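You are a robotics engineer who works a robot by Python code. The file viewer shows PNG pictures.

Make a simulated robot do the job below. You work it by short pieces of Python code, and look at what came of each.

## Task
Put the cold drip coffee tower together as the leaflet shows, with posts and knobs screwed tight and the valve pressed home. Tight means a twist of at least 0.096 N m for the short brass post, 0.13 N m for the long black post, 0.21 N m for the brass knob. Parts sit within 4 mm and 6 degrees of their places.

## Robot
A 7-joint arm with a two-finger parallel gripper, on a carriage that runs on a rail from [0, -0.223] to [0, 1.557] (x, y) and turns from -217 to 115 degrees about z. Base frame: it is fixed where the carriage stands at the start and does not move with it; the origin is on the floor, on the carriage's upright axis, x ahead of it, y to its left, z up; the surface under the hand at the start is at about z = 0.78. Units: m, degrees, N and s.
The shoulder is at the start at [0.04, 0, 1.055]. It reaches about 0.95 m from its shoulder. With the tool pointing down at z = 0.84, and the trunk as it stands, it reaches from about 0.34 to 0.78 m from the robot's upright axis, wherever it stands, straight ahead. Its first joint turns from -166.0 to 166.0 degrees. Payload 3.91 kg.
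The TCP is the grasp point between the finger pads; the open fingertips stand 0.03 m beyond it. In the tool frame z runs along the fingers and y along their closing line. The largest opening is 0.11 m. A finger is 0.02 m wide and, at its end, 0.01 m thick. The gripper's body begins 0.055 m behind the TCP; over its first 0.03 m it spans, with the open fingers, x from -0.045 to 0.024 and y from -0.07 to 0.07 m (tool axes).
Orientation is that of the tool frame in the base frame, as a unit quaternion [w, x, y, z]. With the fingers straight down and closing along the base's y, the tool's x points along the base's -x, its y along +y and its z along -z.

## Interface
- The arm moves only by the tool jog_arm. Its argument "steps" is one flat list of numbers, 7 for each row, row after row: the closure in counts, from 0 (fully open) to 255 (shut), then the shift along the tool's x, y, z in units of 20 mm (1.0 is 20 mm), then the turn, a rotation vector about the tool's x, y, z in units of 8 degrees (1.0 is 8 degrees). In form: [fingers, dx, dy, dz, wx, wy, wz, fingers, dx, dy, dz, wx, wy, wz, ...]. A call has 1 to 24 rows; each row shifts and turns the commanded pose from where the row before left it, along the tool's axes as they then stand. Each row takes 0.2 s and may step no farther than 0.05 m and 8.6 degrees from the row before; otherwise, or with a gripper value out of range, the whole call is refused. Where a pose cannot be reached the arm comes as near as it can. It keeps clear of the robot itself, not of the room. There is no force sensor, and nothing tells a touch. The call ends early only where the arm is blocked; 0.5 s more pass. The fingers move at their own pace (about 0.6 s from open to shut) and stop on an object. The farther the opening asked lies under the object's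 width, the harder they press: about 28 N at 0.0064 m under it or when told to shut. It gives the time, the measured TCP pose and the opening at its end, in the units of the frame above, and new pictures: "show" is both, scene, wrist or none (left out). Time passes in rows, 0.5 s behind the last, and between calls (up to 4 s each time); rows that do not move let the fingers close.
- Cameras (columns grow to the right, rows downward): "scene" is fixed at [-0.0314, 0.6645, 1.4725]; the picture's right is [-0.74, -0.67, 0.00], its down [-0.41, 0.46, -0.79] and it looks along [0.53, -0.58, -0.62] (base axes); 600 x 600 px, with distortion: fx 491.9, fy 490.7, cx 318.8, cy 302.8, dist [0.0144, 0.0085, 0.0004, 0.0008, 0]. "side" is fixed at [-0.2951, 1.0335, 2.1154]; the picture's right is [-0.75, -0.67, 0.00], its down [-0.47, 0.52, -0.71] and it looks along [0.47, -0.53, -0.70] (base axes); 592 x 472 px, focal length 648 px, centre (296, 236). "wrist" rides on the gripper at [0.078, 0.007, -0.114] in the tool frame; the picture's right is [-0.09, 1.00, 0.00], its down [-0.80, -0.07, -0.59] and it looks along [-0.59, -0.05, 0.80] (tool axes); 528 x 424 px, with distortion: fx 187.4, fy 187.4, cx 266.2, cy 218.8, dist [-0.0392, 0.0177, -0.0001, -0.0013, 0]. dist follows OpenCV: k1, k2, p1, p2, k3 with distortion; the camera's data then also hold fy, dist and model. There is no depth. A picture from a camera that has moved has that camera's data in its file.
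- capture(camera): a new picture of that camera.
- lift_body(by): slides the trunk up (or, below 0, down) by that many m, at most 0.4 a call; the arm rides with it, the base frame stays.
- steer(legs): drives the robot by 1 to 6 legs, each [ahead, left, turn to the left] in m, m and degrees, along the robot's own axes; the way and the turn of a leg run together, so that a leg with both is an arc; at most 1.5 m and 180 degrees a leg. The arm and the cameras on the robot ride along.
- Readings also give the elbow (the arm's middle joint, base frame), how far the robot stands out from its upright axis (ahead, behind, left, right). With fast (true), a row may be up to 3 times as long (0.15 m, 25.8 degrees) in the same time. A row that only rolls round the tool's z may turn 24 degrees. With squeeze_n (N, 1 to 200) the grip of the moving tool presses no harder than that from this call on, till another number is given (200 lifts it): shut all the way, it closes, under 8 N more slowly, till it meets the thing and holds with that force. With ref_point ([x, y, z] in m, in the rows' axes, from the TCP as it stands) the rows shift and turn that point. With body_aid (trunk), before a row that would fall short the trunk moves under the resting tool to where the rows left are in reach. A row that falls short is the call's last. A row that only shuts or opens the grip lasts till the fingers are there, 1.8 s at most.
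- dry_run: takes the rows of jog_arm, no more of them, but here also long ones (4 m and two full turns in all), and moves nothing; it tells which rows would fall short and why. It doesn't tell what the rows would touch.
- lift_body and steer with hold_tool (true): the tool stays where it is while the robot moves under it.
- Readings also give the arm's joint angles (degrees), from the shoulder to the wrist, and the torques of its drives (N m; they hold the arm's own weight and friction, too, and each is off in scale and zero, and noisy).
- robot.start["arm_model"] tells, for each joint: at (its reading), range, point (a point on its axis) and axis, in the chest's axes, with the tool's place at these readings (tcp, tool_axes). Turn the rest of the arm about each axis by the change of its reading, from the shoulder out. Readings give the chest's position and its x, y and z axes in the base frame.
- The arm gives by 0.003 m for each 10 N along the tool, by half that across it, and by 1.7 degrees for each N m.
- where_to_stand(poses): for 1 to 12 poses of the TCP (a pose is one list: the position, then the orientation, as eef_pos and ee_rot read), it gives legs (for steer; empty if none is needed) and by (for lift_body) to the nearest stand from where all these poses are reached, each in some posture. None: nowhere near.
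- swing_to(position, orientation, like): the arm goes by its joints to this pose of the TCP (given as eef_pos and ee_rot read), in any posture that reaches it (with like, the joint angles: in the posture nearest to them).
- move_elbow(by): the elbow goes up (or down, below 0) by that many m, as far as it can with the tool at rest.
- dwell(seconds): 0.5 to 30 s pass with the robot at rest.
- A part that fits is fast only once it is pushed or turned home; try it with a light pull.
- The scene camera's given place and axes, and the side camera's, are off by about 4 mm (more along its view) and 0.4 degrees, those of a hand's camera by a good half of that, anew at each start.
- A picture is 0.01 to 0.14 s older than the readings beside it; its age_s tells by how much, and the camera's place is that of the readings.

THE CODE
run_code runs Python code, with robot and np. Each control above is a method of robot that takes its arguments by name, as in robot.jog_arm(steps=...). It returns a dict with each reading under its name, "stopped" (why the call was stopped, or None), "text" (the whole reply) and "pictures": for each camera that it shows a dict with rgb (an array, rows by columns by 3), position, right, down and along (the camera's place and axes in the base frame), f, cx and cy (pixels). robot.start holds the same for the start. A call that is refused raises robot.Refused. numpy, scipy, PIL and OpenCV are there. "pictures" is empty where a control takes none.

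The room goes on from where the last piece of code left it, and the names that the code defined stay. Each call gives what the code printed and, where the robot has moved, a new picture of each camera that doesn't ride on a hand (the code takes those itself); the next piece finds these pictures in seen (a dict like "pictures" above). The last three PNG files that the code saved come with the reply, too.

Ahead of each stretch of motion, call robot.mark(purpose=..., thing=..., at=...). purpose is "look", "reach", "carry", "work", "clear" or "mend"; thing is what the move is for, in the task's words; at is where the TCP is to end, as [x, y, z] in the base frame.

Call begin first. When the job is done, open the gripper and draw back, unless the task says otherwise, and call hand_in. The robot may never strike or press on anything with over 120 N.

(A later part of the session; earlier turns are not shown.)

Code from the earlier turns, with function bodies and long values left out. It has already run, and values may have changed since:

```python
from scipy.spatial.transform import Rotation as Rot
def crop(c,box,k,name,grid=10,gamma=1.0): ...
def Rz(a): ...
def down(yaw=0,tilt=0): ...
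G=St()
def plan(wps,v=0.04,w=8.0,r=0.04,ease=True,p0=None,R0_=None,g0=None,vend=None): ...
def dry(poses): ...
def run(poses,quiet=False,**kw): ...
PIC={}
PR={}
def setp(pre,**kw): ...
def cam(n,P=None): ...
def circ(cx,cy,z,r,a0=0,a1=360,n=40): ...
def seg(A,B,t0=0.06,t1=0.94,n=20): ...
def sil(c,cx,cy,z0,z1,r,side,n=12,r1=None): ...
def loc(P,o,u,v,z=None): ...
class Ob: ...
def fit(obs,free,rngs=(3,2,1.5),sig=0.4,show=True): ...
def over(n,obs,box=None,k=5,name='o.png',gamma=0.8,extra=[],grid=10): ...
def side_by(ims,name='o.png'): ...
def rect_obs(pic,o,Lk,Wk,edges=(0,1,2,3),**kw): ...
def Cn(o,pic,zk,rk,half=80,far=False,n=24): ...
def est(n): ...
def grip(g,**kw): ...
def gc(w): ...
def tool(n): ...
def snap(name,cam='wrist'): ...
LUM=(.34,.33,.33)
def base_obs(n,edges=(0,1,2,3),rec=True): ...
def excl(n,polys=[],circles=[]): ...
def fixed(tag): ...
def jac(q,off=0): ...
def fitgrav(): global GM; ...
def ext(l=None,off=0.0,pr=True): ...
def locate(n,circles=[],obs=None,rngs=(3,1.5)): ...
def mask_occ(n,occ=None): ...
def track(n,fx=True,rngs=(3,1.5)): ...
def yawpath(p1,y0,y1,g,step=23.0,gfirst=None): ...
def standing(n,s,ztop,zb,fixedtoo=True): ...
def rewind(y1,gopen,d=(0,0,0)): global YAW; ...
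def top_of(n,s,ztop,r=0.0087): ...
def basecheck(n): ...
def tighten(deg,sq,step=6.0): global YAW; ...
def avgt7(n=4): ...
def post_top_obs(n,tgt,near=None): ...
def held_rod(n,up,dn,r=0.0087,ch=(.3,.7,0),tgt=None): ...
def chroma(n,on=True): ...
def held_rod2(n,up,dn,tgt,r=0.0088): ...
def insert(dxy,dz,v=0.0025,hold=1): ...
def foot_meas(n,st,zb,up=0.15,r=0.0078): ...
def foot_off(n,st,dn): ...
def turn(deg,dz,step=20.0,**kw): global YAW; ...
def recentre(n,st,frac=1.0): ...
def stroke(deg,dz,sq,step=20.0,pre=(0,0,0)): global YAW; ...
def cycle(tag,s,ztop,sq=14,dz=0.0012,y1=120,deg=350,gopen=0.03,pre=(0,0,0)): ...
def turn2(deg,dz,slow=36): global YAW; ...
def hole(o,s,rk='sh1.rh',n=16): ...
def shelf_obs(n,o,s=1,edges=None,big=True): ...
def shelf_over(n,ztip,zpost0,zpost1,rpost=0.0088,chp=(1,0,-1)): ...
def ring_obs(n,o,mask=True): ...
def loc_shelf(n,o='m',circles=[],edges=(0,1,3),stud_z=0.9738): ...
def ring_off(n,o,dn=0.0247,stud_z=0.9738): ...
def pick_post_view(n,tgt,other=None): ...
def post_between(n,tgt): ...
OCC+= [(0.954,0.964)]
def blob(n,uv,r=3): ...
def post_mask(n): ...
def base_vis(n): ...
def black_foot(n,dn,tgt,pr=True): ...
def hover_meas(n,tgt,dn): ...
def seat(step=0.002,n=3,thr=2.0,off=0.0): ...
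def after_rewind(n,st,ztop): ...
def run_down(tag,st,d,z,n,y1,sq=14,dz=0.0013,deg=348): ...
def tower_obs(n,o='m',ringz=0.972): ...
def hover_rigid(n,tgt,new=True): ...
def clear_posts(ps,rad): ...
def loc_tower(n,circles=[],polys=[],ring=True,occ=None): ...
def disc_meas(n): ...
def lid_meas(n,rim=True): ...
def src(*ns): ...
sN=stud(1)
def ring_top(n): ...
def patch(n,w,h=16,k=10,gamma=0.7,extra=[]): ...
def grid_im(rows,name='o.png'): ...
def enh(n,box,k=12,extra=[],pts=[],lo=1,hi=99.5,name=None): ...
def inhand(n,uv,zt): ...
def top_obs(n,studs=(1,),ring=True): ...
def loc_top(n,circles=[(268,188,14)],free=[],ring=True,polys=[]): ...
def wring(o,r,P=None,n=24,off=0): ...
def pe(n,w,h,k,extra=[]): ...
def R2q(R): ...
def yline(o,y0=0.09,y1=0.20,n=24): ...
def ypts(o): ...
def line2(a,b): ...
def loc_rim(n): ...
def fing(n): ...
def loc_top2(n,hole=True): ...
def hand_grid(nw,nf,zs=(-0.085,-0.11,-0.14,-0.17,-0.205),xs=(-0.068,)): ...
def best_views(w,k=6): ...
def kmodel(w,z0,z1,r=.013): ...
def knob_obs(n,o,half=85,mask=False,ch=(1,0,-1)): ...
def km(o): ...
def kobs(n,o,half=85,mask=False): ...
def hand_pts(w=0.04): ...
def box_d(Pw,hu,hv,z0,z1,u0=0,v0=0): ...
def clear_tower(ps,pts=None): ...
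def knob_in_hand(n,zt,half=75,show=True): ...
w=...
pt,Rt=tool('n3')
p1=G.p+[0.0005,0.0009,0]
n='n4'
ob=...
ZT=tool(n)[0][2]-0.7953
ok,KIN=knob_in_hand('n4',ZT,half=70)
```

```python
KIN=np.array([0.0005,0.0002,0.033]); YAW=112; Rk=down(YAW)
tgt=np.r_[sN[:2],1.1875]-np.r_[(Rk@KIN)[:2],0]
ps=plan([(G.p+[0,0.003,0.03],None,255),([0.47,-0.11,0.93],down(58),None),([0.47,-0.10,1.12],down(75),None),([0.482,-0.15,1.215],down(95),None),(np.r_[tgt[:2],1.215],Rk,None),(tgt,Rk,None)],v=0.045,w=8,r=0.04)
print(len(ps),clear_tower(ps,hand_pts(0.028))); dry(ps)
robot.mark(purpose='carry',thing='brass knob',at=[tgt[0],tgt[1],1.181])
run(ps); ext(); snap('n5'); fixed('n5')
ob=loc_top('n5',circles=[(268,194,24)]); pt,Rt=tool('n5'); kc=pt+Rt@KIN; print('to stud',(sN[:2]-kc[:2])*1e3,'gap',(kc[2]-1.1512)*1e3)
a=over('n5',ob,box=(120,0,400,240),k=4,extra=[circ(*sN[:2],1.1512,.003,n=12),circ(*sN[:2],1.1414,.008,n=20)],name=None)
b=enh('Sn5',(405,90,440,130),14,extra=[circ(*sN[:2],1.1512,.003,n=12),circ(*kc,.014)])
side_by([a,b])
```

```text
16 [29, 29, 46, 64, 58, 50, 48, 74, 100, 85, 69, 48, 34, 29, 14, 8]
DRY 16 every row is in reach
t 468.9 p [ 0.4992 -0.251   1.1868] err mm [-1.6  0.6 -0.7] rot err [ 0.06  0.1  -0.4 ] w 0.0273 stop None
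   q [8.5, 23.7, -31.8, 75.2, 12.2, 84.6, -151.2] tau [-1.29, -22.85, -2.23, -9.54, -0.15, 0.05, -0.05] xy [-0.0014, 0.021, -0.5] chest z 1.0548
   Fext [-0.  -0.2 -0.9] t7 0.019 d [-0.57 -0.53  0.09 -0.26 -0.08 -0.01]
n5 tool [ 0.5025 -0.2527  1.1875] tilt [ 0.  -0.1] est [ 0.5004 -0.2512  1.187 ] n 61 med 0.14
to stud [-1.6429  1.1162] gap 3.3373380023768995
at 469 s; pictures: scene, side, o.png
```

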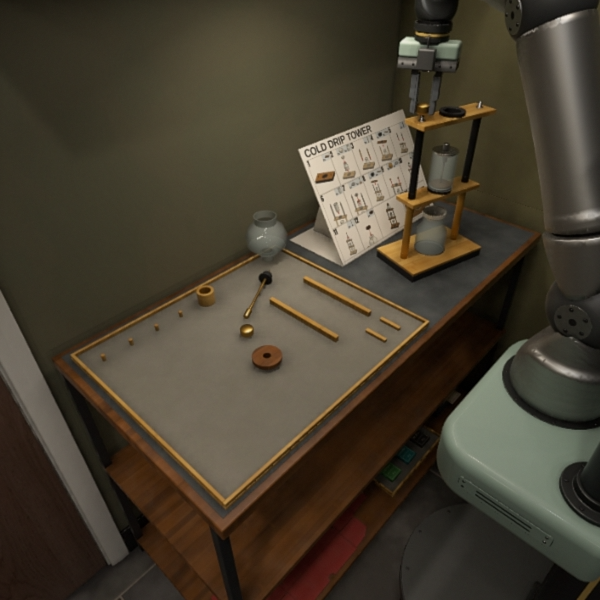

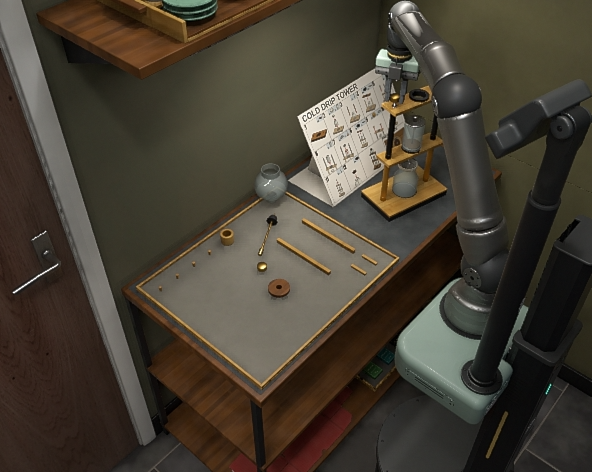

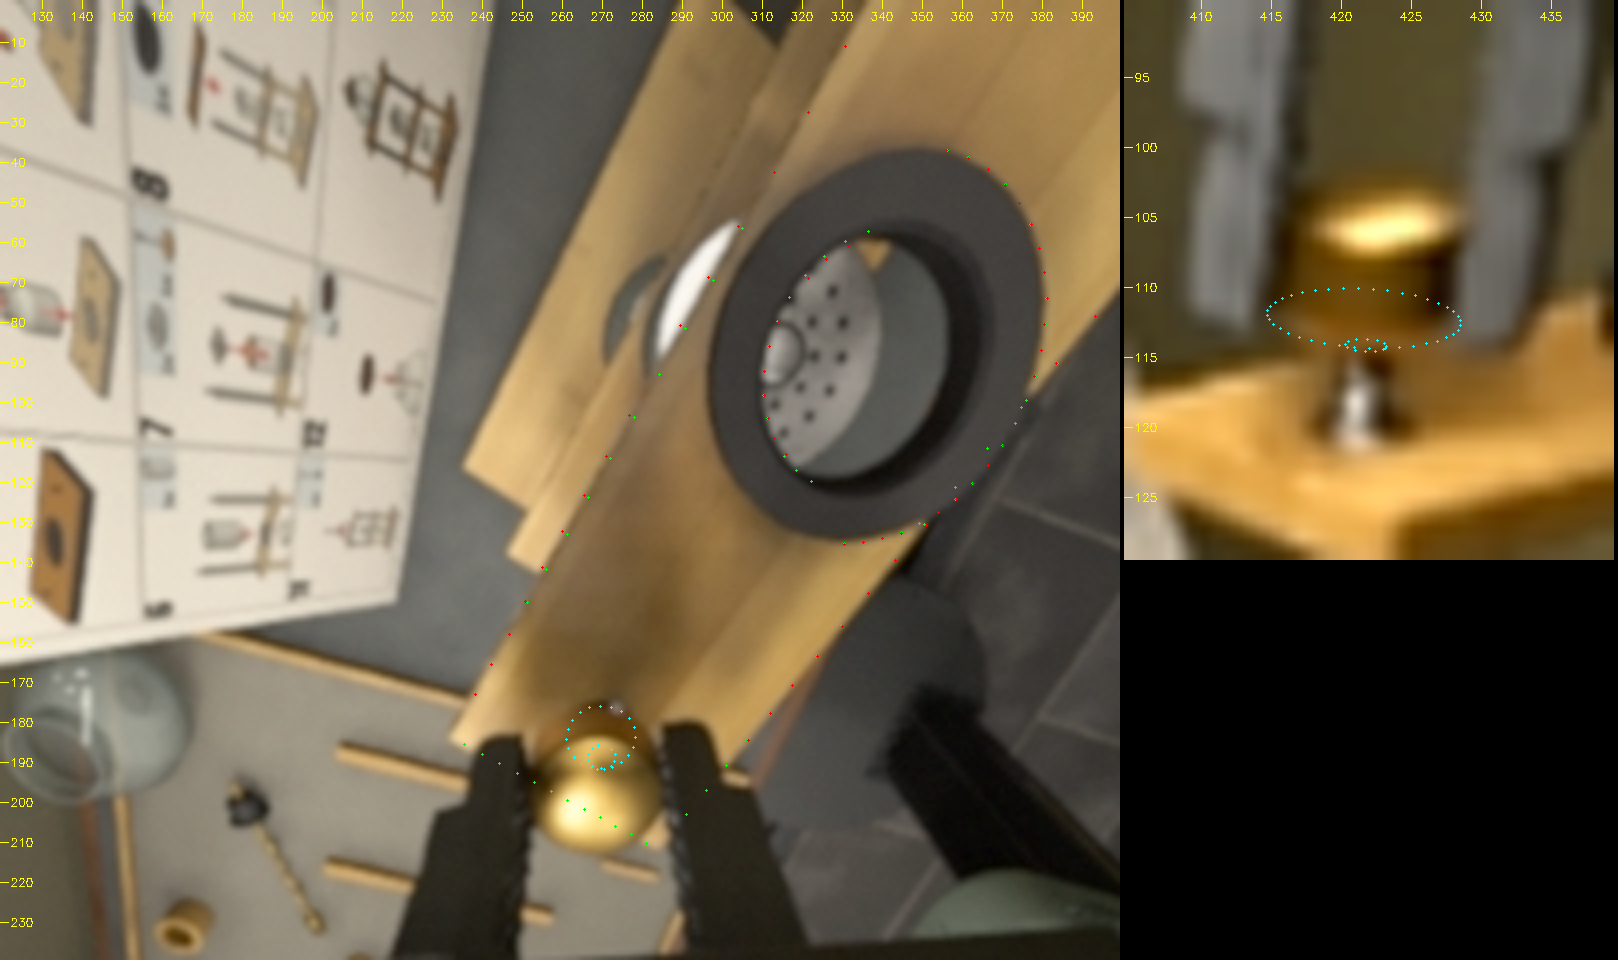

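```python
OCC2=OCC[:]+[(1.129,1.140),(0,0,0.96,1.075,0.029)]
def masked(n,obs,occ):
    keep=PIC[n]['m'].copy(); mask_occ(n,occ); mb=PIC[n]['m'].copy(); PIC[n]['m']=keep
    for o in obs:
        def find(rng,o=o,f=Ob.find):
            k=PIC[n]['m']; PIC[n]['m']=mb; f(o,rng); PIC[n]['m']=k
        o.find=find
    return obs
def loc_all(n,circles=[(268,194,21)],polys=[],ring=True,extra=[]):
    excl(n,circles=circles,polys=polys)
    ob=top_obs(n,ring=ring)+masked(n,base_obs(n,rec=False),OCC2)+masked(n,rect_obs(n,'m','sh1.L','sh1.W',ch=LUM,thr=2.),OCC2[-4:])+extra
    fit(ob,[n+'#'],rngs=(4,2,1.5),show=False); pt,Rt=tool(n)
    r=np.concatenate([x.res(PR,cam(n)) for x in ob]); print(n,'tool',pt,'tilt',np.degrees(Rt[:2,2]).round(2),'est',est(n)[0],'n',len(r),'med %.2f'%np.median(np.abs(r))); return ob
n='n5'
endp=[Ob(n,lambda P,c:seg(loc(P,'ts',.03,.105),loc(P,'ts',.0255,.105),0.2,1,3),ch=LUM,thr=1,mask=False)]
ob=loc_all(n); pt,Rt=tool(n); kc=pt+Rt@KIN; print('to stud',(sN[:2]-kc[:2])*1e3,'gap',(kc[2]-1.1512)*1e3)
cs=np.array([loc(PR,'ts',a*.0299,.105) for a in(-1,1)]+[loc(PR,'m',.0299,.105),loc(PR,'base',.0699,.115)])
over(n,ob,box=(220,90,350,225),k=8,extra=[cs,seg(cs[0],cs[1],0,1,30)]);
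```

```text
n5 tool [ 0.5025 -0.2528  1.1875] tilt [-0.12  0.02] est [ 0.5004 -0.2512  1.187 ] n 106 med 0.14
to stud [-1.5972  1.1433] gap 3.3447515046247656
at 469 s; pictures: o.png
```

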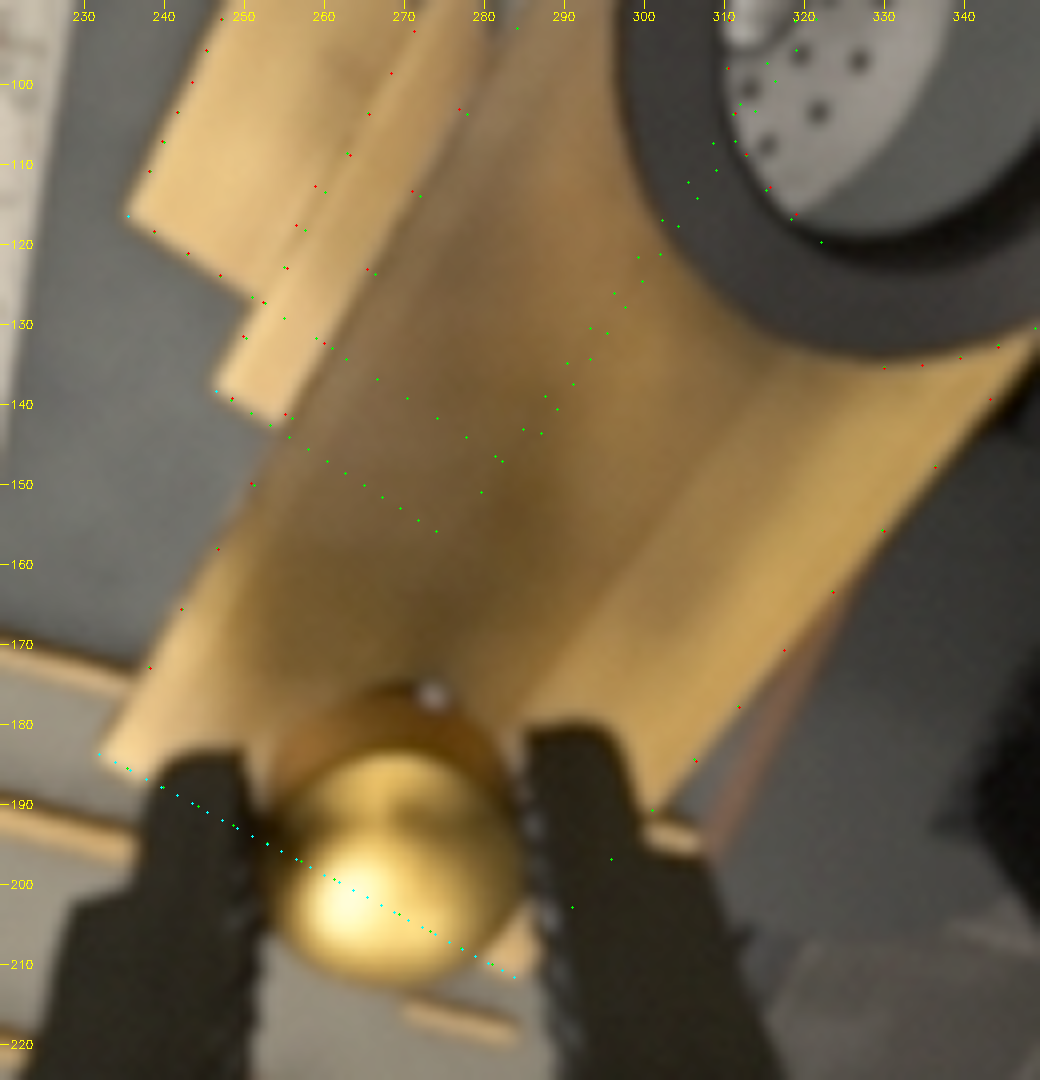

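```python
def knob_off(n,st):
    ob=loc_all(n); pt,Rt=tool(n); kc=pt+Rt@KIN; d=st[:2]-kc[:2]; gap=kc[2]-1.1512; print('   to stud',(d*1e3).round(2),'gap %.1f'%(gap*1e3)); return d,gap
insert(np.array([-0.0016,0.0011])*0.85,0.001,v=0.001,hold=0); snap('n6'); d,gap=knob_off('n6',sN)
```

```text
t 469.7 p [ 0.498  -0.2499  1.1859] err mm [-1.5  0.8 -0.6] rot err [-0.1   0.06 -0.4 ] w 0.0273 stop None
   q [8.4, 23.3, -31.8, 75.6, 12.1, 84.4, -151.1] tau [-0.31, -22.88, -2.26, -9.52, -0.15, 0.11, -0.04] xy [-0.0014, 0.021, -0.5] chest z 1.0547
n6 tool [ 0.5012 -0.2521  1.1877] tilt [-0.09  0.02] est [ 0.4985 -0.2503  1.1866] n 97 med 0.11
   to stud [-0.28  0.45] gap 3.5
at 470 s; pictures: scene, side
```

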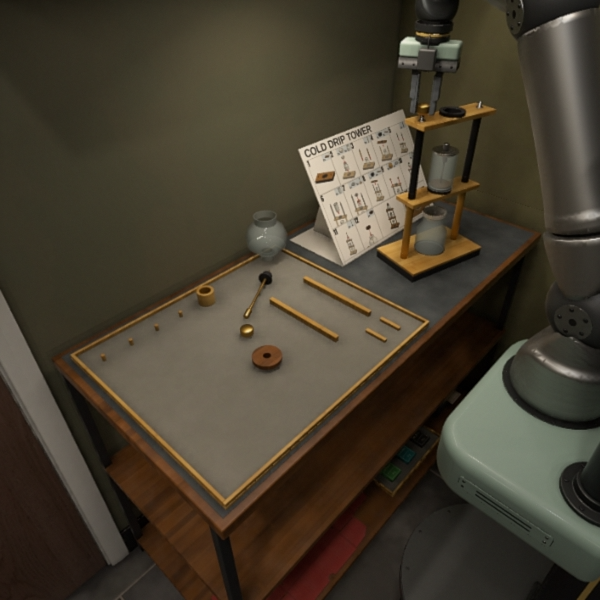

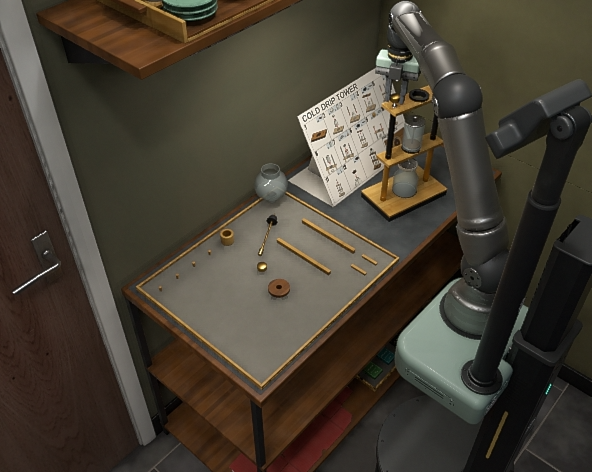

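```python
insert(d*0.7,0.0048,v=0.0008,hold=0); F,_=ext(); snap('n7'); d,gap=knob_off('n7',sN)
if F[2]<2.5:
    ok_=seat(step=0.0012,n=5,thr=2.5); snap('n8'); d,gap=knob_off('n8',sN); print(ok_,G.p)
```

```text
t 471.2 p [ 0.499  -0.2491  1.1815] err mm [-0.3  1.3 -0.2] rot err [ 0.06  0.1  -0.4 ] w 0.0273 stop None
   q [8.3, 23.4, -31.7, 76.4, 12.1, 83.7, -151.1] tau [-1.08, -22.65, -2.4, -9.08, -0.08, 0.12, -0.01] xy [-0.0014, 0.021, -0.5] chest z 1.0547
   Fext [ 0.5 -0.3 -0.3] t7 0.059 d [-0.36 -0.46 -0.11  0.23 -0.02  0.06]
n7 tool [ 0.5012 -0.2517  1.183 ] tilt [-0.12  0.05] est [ 0.4992 -0.2495  1.182 ] n 95 med 0.12
   to stud [-0.32  0.11] gap -1.2
   Fext [-0.1 -1.2 -0.3] t7 -0.071 d [-0.    0.07  0.62 -0.27  0.23  0.2 ]
   Fext [ 0.  -1.  -0.8] t7 -0.021 d [ 0.1  -0.61  0.65 -0.17  0.13  0.12]
   Fext [ 2.  -2.1  2.9] t7 0.019 d [-1.03  0.66  0.66  1.9  -0.03  0.49]
n8 tool [ 0.5007 -0.2522  1.18  ] tilt [-0.11 -0.03] est [ 0.4992 -0.2509  1.1785] n 106 med 0.23
   to stud [0.21 0.6 ] gap -4.2
True [ 0.4993 -0.2504  1.1781]
at 473 s; pictures: scene, side
```

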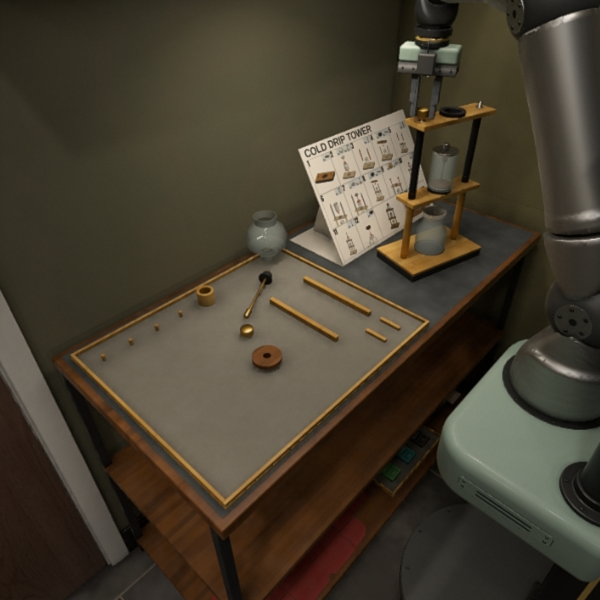

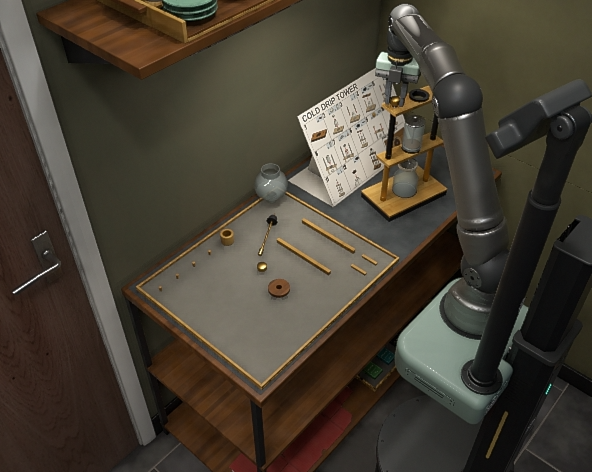

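```python
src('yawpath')
n_=17; dry([(G.p+[0,0,-0.0012*(k+1)/n_],G.R@Rz(340*(k+1)/n_),255) for k in range(n_)])
robot.mark(purpose='work',thing='brass knob',at=[sN[0],sN[1],1.174])
t7=turn(330,0.0012); print(G.last['joints allow a turn about the tool\'s z of'],G.last['elbow'])
snap('n9'); d,gap=knob_off('n9',sN)
```

```text
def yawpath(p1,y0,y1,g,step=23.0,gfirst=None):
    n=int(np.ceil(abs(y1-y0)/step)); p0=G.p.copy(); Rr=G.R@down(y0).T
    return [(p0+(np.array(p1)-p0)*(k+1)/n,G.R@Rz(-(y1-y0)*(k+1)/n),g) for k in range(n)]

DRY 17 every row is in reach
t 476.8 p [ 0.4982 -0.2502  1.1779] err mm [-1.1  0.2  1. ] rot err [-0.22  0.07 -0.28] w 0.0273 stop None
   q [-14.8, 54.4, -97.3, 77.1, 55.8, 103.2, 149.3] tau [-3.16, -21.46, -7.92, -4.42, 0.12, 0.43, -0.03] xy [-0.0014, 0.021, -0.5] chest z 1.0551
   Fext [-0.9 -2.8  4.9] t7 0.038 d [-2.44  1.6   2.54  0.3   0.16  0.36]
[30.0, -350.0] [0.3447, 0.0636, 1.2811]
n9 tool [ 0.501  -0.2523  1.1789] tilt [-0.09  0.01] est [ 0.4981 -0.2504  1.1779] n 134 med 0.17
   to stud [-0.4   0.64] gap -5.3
at 477 s; pictures: scene, side
```

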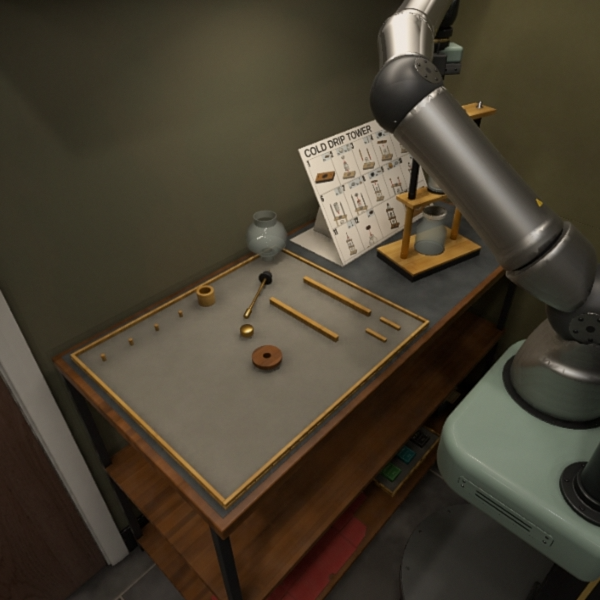

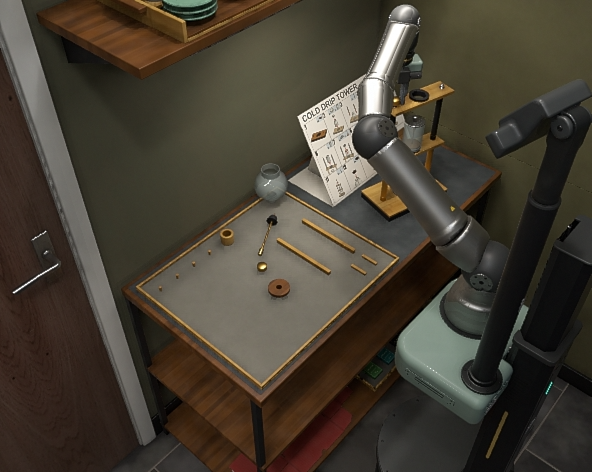

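```python
def knob_state(n,st):
    ob=loc_all(n); pt,Rt=tool(n); setp('hk',x=st[0],y=st[1],z=pt[2]-0.0172,r=0.0139,zb=pt[2]-0.033); chroma(n)
    ok=[Ob(n,Cn('hk',n,'z','r',far=True,half=60,n=16),ch=(1,0,0),thr=1.5,mask=False)]
    chroma(n,False); ok=[Ob(n,Cn('hk',n,'z','r',far=True,half=60,n=16),ch=None,thr=1.5,mask=False)]
    fit(ok,['hk.z'],rngs=(3,1.5),show=False); d=st[:2]-pt[:2]
    print('   tool->stud',(d*1e3).round(1),'knob top edge %.4f'%PR['hk.z'],'tool z %.4f'%pt[2]); return d,PR['hk.z'],pt[2],ok
rewind(125,0.038); snap('n10'); d,kz,tz,ok=knob_state('n10',sN); PR['hk.zb']=kz-.0157
over('n10',ok,box=(235,160,305,225),k=10,extra=km('hk')); print(G.last['joint angles'])
```

```text
n10 tool [ 0.5009 -0.2521  1.1776] tilt [-0.09  0.11] est [ 0.4978 -0.2505  1.1767] n 112 med 0.17
   tool->stud [-0.1 -0. ] knob top edge 1.1614 tool z 1.1776
[10.8, 22.9, -28.0, 77.3, 10.5, 82.6, -163.8]
at 481 s; pictures: scene, side, o.png
```

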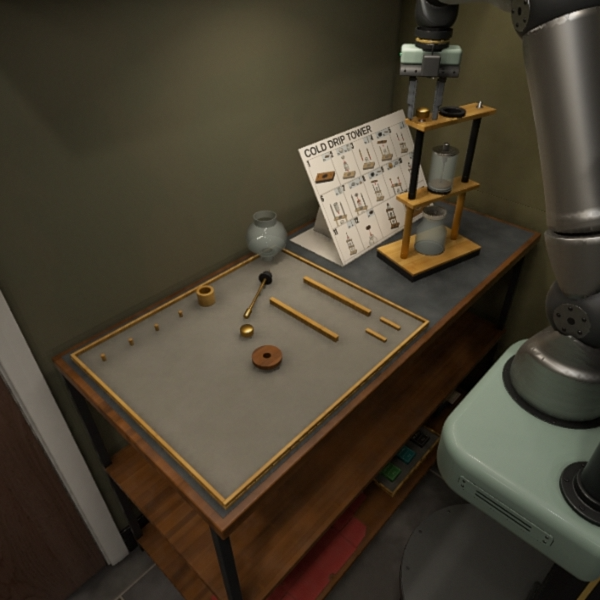

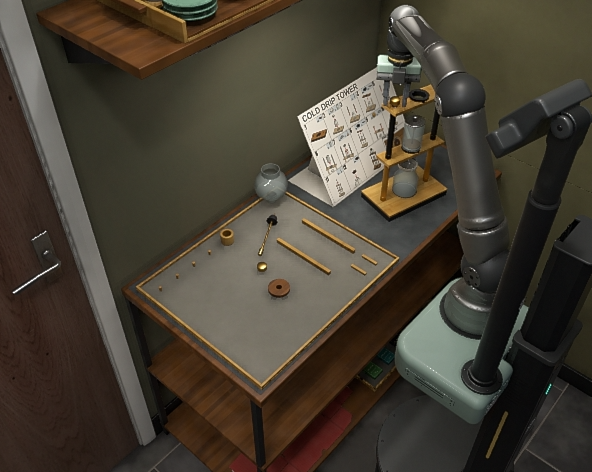

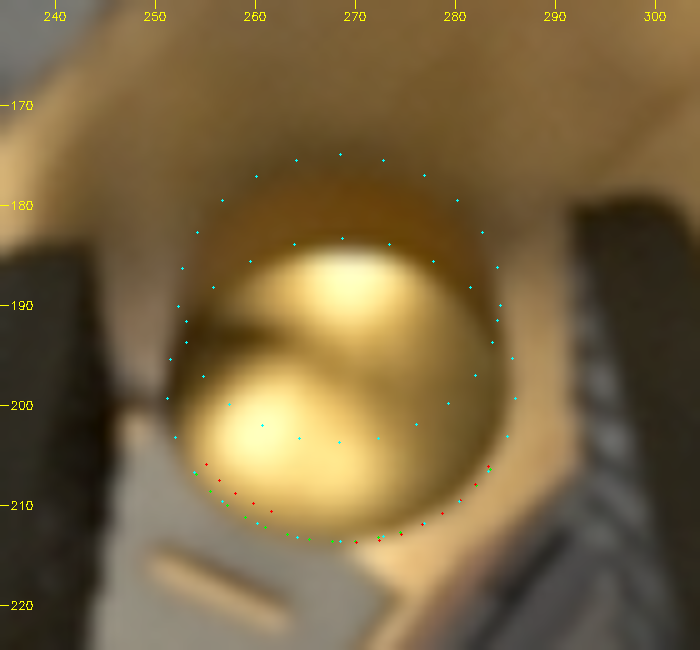

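```python
def stroke(tag,st,d,sq=14,deg=360,dz=0.0013,y1=125,slow=False):
    p1=G.p+np.r_[d*0.6,0] if np.linalg.norm(d)>0.0008 else G.p.copy()
    rows=([(p1,G.R.copy(),G.g)] if np.linalg.norm(d)>0.0008 else [])+[(p1,G.R.copy(),255)]
    run(rows,squeeze_n=sq,quiet=True); t7=(turn2 if slow else turn)(deg,dz); return t7
for i in range(2):
    t7=stroke('n',sN,d)
    if t7>0.13: print('resisting'); break
    rewind(125,0.038); snap(f'n1{i+1}'); d,kz,tz,ok=knob_state(f'n1{i+1}',sN)
```

```text
t 485.8 p [ 0.4993 -0.2499  1.1755] err mm [ 0.   0.5 -0.1] rot err [-0.15 -0.05 -0.28] w 0.0269 stop None
   q [-14.7, 56.4, -99.5, 77.6, 58.1, 104.5, 165.0] tau [-3.22, -22.64, -9.06, -5.22, 0.52, 0.29, -0.05] xy [-0.0014, 0.0211, -0.5] chest z 1.0549
   Fext [-3.  -2.6  1.6] t7 0.018 d [-2.5   0.81  1.66 -0.89  0.56  0.22]
n11 tool [ 0.501  -0.2518  1.1758] tilt [-0.08  0.13] est [ 0.4993 -0.251   1.1741] n 112 med 0.14
   tool->stud [-0.1 -0.4] knob top edge 1.1600 tool z 1.1758
t 495.0 p [ 0.4992 -0.2509  1.1718] err mm [-0.1 -0.5 -2.5] rot err [-0.11 -0.2  -0.18] w 0.0272 stop None
   q [-15.0, 56.8, -99.8, 78.3, 58.5, 104.3, 164.5] tau [-1.58, -24.6, -9.71, -5.58, -0.03, 0.5, -0.06] xy [-0.0014, 0.021, -0.5] chest z 1.0556
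   Fext [-0.6 -2.5 -1. ] t7 0.008 d [-0.86 -1.    1.1  -1.3   0.01  0.44]
n12 tool [ 0.5009 -0.2506  1.1737] tilt [-0.18 -0.12] est [ 0.4983 -0.2481  1.1713] n 113 med 0.14
   tool->stud [-0.1 -1.5] knob top edge 1.1587 tool z 1.1737
at 499 s; pictures: scene, side
```

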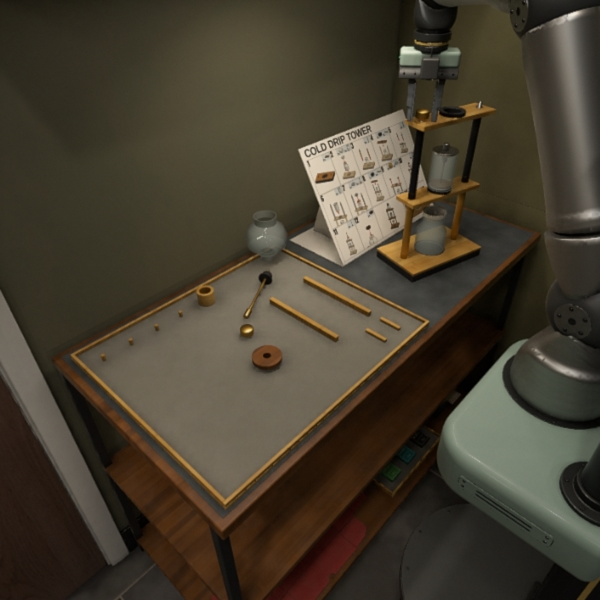

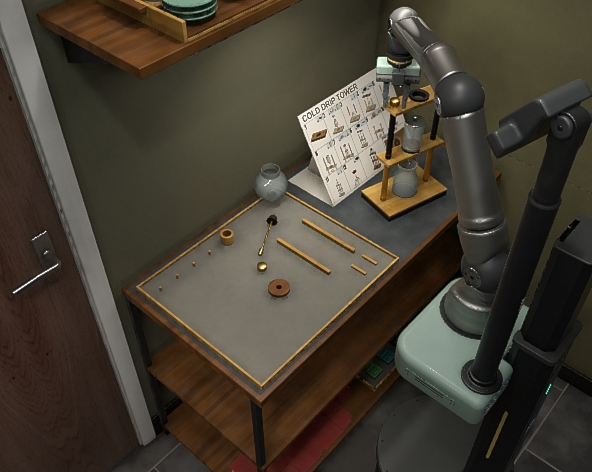

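```python
t7=stroke('n',sN,d,dz=0.0009,slow=True); snap('n13'); loc_all('n13');
if t7<0.11:
    rewind(125,0.038); snap('n14'); d,kz,tz,ok=knob_state('n14',sN)
```

```text
t 505.0 p [ 0.4978 -0.2504  1.1718] err mm [-1.5  0.9 -1.6] rot err [ 0.46 -0.11  0.13] w 0.027 stop None
   q [-14.5, 56.8, -99.7, 78.0, 58.7, 104.8, 164.2] tau [1.41, -26.57, -12.28, -4.3, -0.46, -0.2, 0.11] xy [-0.0014, 0.021, -0.5] chest z 1.0548
   Fext [ 1.8  2.2 -4.1] t7 0.179 d [ 2.13 -2.76 -1.46  0.02 -0.42 -0.28]
n13 tool [ 0.5008 -0.2518  1.1728] tilt [0.14 0.27] est [ 0.4981 -0.2504  1.172 ] n 117 med 0.17
at 505 s; pictures: scene, side
```

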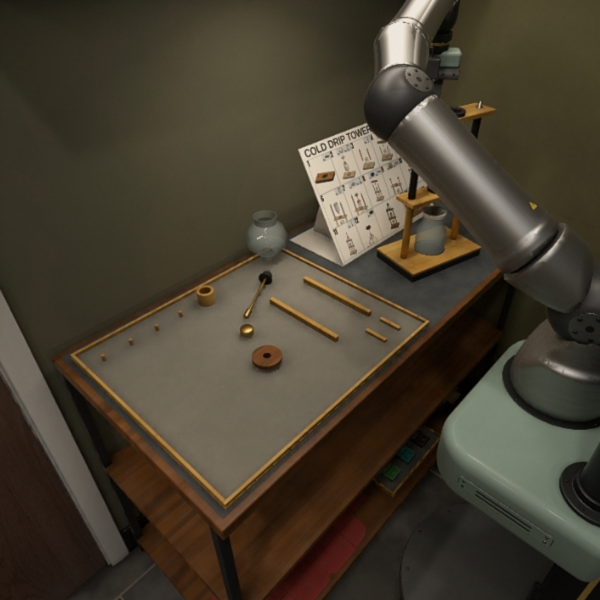

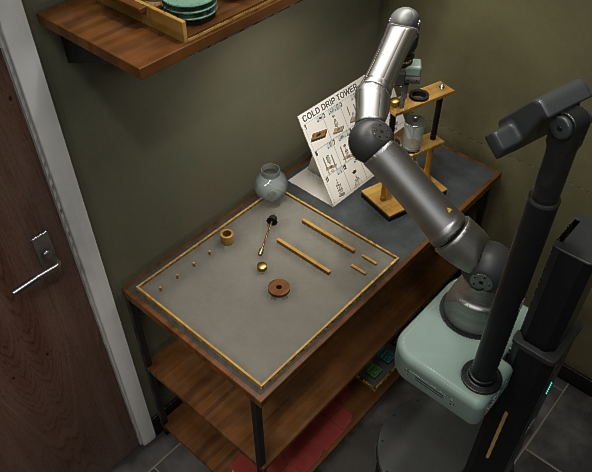

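```python
rewind(YAW+120,0.036); snap('n14'); d,kz,tz,ok=knob_state('n14',sN)
p1=G.p+np.r_[d*0.6,0]; run([(p1,G.R.copy(),G.g),(p1,G.R.copy(),255)],squeeze_n=25,quiet=True); ext()
t7=tighten(48,25,step=8); snap('n15'); loc_all('n15')
print('yaw vis-est',Rot.from_matrix(tool('n15')[1]@est('n15')[1].T).as_rotvec(degrees=True))
```

```text
n14 tool [ 0.5009 -0.2501  1.174 ] tilt [-0.15  0.17] est [ 0.4995 -0.2502  1.1727] n 78 med 0.11
   tool->stud [-0.1 -2.1] knob top edge 1.1593 tool z 1.1740
   Fext [ 0.6 -0.2  0.1] t7 0.009 d [ 0.3  -0.37  0.35  0.04 -0.16  0.09]
t 509.4 p [ 0.498  -0.2519  1.1734] err mm [-1.2  0.6  0. ] rot err [ 0.02 -0.11  0.14] w 0.027 stop None
   q [-15.0, 47.2, -87.5, 77.6, 47.7, 96.6, 98.4] tau [-0.99, -22.57, -10.03, -5.78, -0.01, 0.01, 0.17] xy [-0.0014, 0.021, -0.5] chest z 1.0548
   Fext [ 0.2  0.4 -0.8] t7 0.238 d [-0.27 -0.51 -0.56  0.3   0.03 -0.1 ]
n15 tool [ 0.5015 -0.2528  1.1733] tilt [0.23 0.26] est [ 0.4986 -0.2523  1.1728] n 108 med 0.19
yaw vis-est [ 0.1999 -0.1161  0.3654]
at 509 s; pictures: scene, side
```

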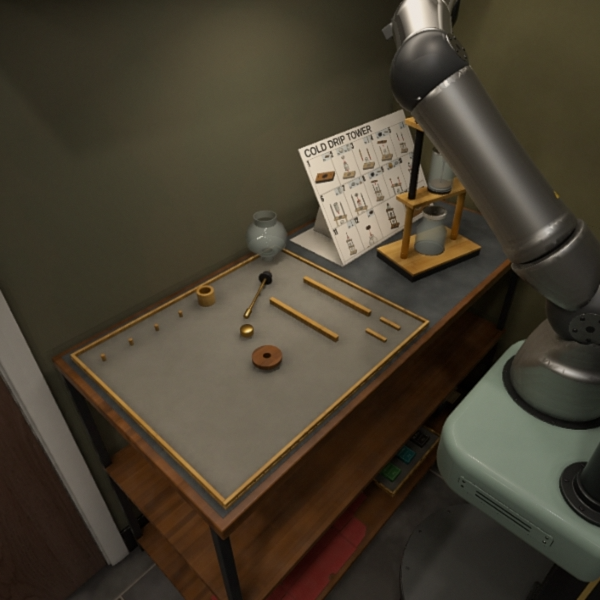

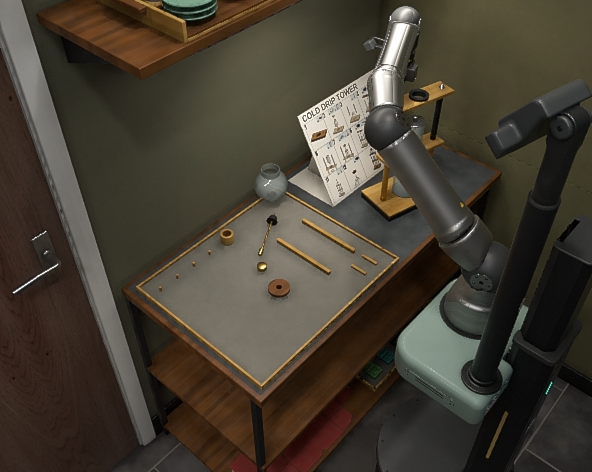

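```python
t7=tighten(64,200,step=8); snap('n16'); loc_all('n16')
print('yaw vis-est',Rot.from_matrix(tool('n16')[1]@est('n16')[1].T).as_rotvec(degrees=True))
fixed('n16'); crop(PIC['n16'],(200,140,340,240),7,'o.png');
```

```text
t 511.3 p [ 0.499  -0.2524  1.1727] err mm [-0.2  0.1 -0.7] rot err [ 0.21 -0.09 -0.03] w 0.0275 stop None
   q [-14.3, 56.2, -98.7, 77.6, 57.9, 104.3, 156.8] tau [1.57, -24.07, -11.25, -3.8, -0.7, -0.23, 0.15] xy [-0.0015, 0.021, -0.5] chest z 1.0557
   Fext [2.4 2.6 0.3] t7 0.219 d [ 2.29 -0.46 -0.52  0.65 -0.66 -0.31]
n16 tool [ 0.5016 -0.2531  1.1734] tilt [0.05 0.42] est [ 0.4992 -0.2524  1.173 ] n 127 med 0.24
yaw vis-est [0.1285 0.0222 0.3376]
at 511 s; pictures: scene, side, o.png
```

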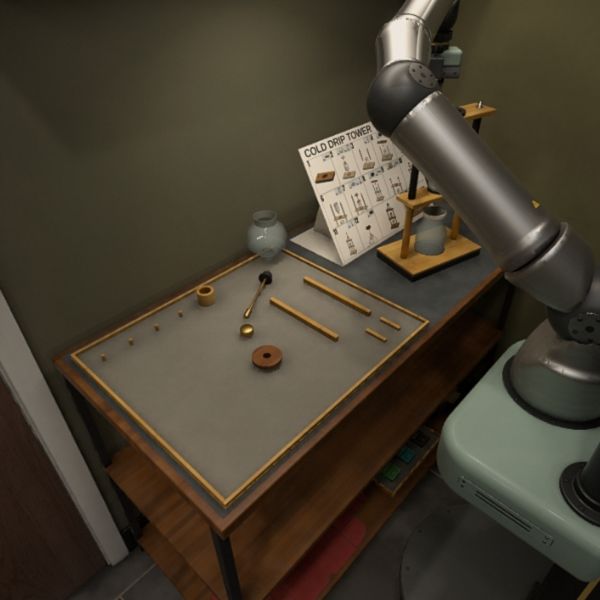

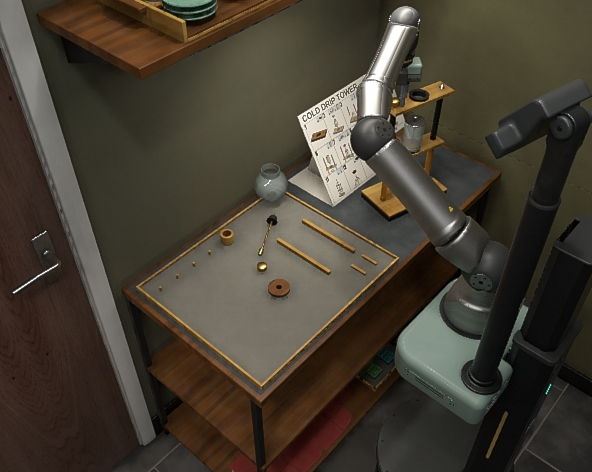

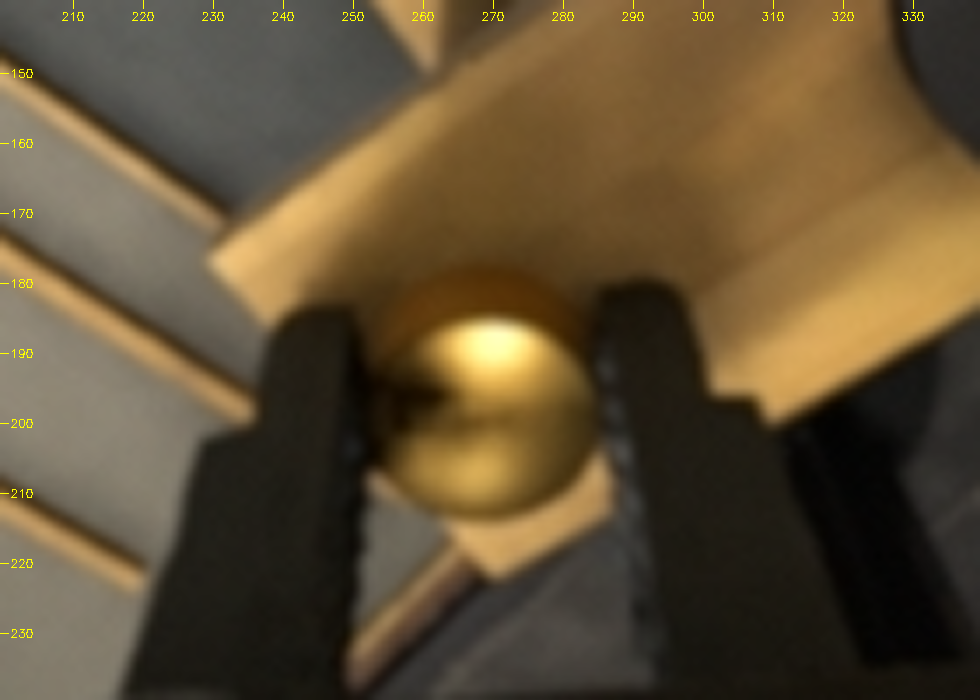

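```python
rewind(YAW+200,0.036); snap('n17'); d,kz,tz,ok=knob_state('n17',sN)
p1=G.p+np.r_[d*0.6,0]; run([(p1,G.R.copy(),G.g),(p1,G.R.copy(),255)],squeeze_n=200,quiet=True); ext()
for st_,dg in((12,72),(4,24),(20,100)):
    t7=tighten(dg,200,step=st_)
snap('n18'); loc_all('n18');
```

```text
n17 tool [ 0.4989 -0.2519  1.1737] tilt [-0.14  0.01] est [ 0.4985 -0.2518  1.1722] n 135 med 0.15
   tool->stud [ 2.  -0.3] knob top edge 1.1588 tool z 1.1737
   Fext [ 0.2 -0.1 -0. ] t7 -0.001 d [-0.02 -0.32  0.12  0.15 -0.03  0.  ]
t 516.7 p [ 0.4996 -0.2514  1.1724] err mm [-0.8  1.3 -1. ] rot err [0.  0.  0.4] w 0.0268 stop None
   q [-13.3, 39.3, -75.6, 77.4, 37.9, 90.9, 40.6] tau [1.09, -21.3, -8.55, -7.4, -0.15, -0.14, 0.2] xy [-0.0015, 0.0211, -0.5] chest z 1.0549
   Fext [ 0.   2.  -0.4] t7 0.268 d [ 1.81 -0.17 -0.74 -0.07 -0.07 -0.26]
t 518.2 p [ 0.4991 -0.2518  1.1725] err mm [-1.3  0.9 -0.9] rot err [-0.05 -0.16  0.23] w 0.0273 stop None
   q [-14.4, 42.5, -80.9, 77.5, 42.0, 93.1, 62.0] tau [-0.74, -21.73, -8.63, -6.69, 0.02, 0.04, 0.22] xy [-0.0015, 0.021, -0.5] chest z 1.0537
   Fext [-0.2  0.2 -0.2] t7 0.288 d [-0.02 -0.32 -0.09  0.15  0.08 -0.08]
t 519.6 p [ 0.4988 -0.2516  1.1735] err mm [-1.6  1.1  0.1] rot err [ 0.    0.   -0.18] w 0.0272 stop None
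   q [-14.3, 55.8, -98.2, 77.2, 57.5, 103.9, 153.4] tau [0.42, -24.4, -9.98, -4.66, -0.34, -0.01, -0.06] xy [-0.0014, 0.021, -0.5] chest z 1.0537
   Fext [0.6 0.7 0.4] t7 0.009 d [ 1.14 -0.78  0.68 -0.18 -0.3  -0.09]
n18 tool [ 0.5025 -0.2543  1.1742] tilt [0.11 0.09] est [ 0.4998 -0.2518  1.1725] n 126 med 0.12
at 520 s; pictures: scene, side
```

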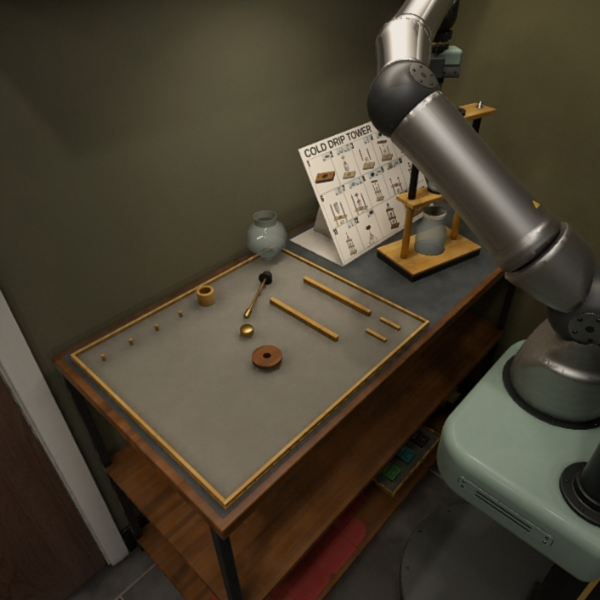

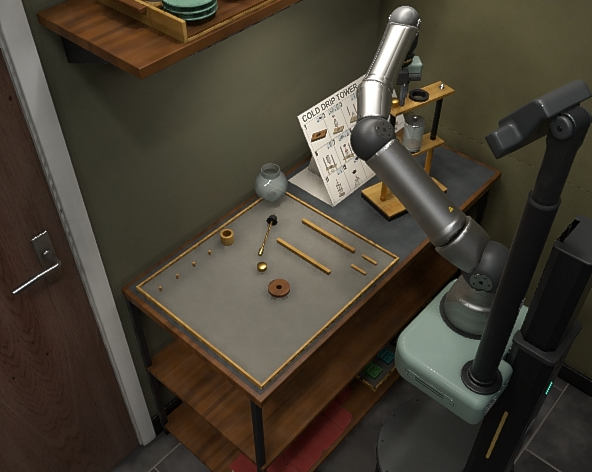

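```python
t7=tighten(15,200,step=3); fixed('n19'); snap('n19'); loc_all('n19')
basecheck('n19'); basecheck('u7')
for n in('n13','n16','n18','n19'): print(n,Rot.from_matrix(tool(n)[1]@est(n)[1].T).as_rotvec(degrees=True).round(2),(tool(n)[0]-est(n)[0]).round(4))
```

```text
t 520.8 p [ 0.4986 -0.2514  1.1735] err mm [-1.8  1.3  0.1] rot err [-0.06 -0.1   0.36] w 0.027 stop None
   q [-14.2, 57.0, -99.8, 77.4, 59.0, 104.9, 167.1] tau [-0.19, -23.22, -9.97, -4.17, -0.1, 0.2, 0.14] xy [-0.0014, 0.021, -0.5] chest z 1.0538
   Fext [ 0.3 -0.3  1.8] t7 0.208 d [ 0.53  0.47  0.82  0.09 -0.06  0.13]
n19 tool [ 0.5028 -0.2547  1.1744] tilt [0.28 0.09] est [ 0.4991 -0.252   1.1734] n 111 med 0.37
n19 base 477.9 -333.4 -15.50
u7 base 477.9 -333.6 -15.55
n13 [-0.1  -0.02  0.  ] [ 0.0027 -0.0014  0.0007]
n16 [0.13 0.02 0.34] [ 0.0024 -0.0008  0.0004]
n18 [ 0.11 -0.08  0.17] [ 0.0027 -0.0024  0.0017]
n19 [ 0.13 -0.15  0.53] [ 0.0037 -0.0027  0.001 ]
at 521 s; pictures: scene, side
```

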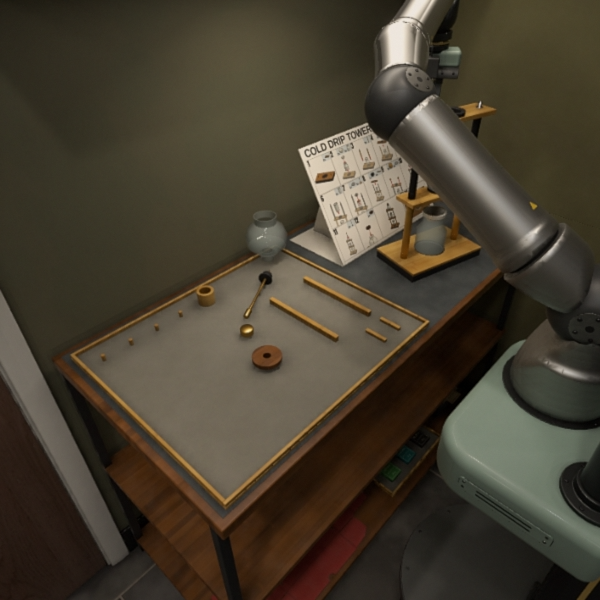

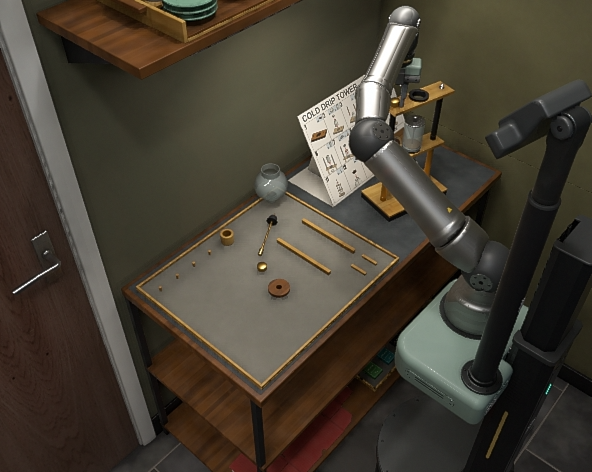

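```python
print(YAW)
robot.mark(purpose='clear',thing='brass knob',at=[sN[0],sN[1],1.215])
grip(gc(0.04),quiet=True)
KH=np.array([PR['kn2.x'],PR['kn2.y'],0.850]); y0=YAW; y1=-70
robot.mark(purpose='reach',thing='brass knob',at=[KH[0],KH[1],0.8205])
ps=plan([(G.p+[0,0.002,0.04],down(y0+12),None),([0.52,-0.13,1.20],down(y0+50),None),([0.555,0.04,1.07],down(y0+110),None),(KH+[0,0,0.05],down(y1),gc(0.042)),(KH,down(y1),None)],v=0.045,w=8.3,r=0.05)
print(len(ps),clear_tower(ps)); dry(ps); run(ps); snap('o1'); fixed('o1')
chroma('o1'); ok=kobs('o1','kn2',half=100,mask=True); ok[0].pol=0; fit(ok,['kn2.x','kn2.y','kn2.r'],rngs=(4,2,1.5)); chroma('o1',False); print(tool('o1')[0])
a=over('o1',ok,box=(235,155,305,215),k=8,extra=km('kn2'),name=None)
e=[circ(*sN[:2],1.157,.014,n=24),circ(*sN[:2],1.1413,.014,n=24)]
side_by([a,enh('So1',(407,103,437,130),16),enh('So1',(407,103,437,130),16,extra=e)])
```

```text
-238
24 [11, 27, 28, 28, 44, 61, 80, 102, 112, 123, 143, 167, 196, 225, 249, 273, 298, 320, 339, 358, 369, 373, 373, 373]
DRY 24 every row is in reach
t 526.6 p [0.5864 0.1923 0.8496] err mm [-0.9  1.  -0.4] rot err [ 0.09 -0.07 -0.05] w 0.0421 stop None
   q [-52.7, 61.2, -55.6, 90.9, 56.8, 59.9, 49.8] tau [-0.55, -28.76, -8.99, -5.1, -0.07, 0.04, -0.06] xy [-0.0014, 0.021, -0.5] chest z 1.054
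kn2.x=586.7(0.1) kn2.y=192.0(0.2) kn2.r=13.3(0.1)
  o1 24 med|r| 0.06;
[0.5863 0.1938 0.8498]
at 527 s; pictures: scene, side, o.png
```

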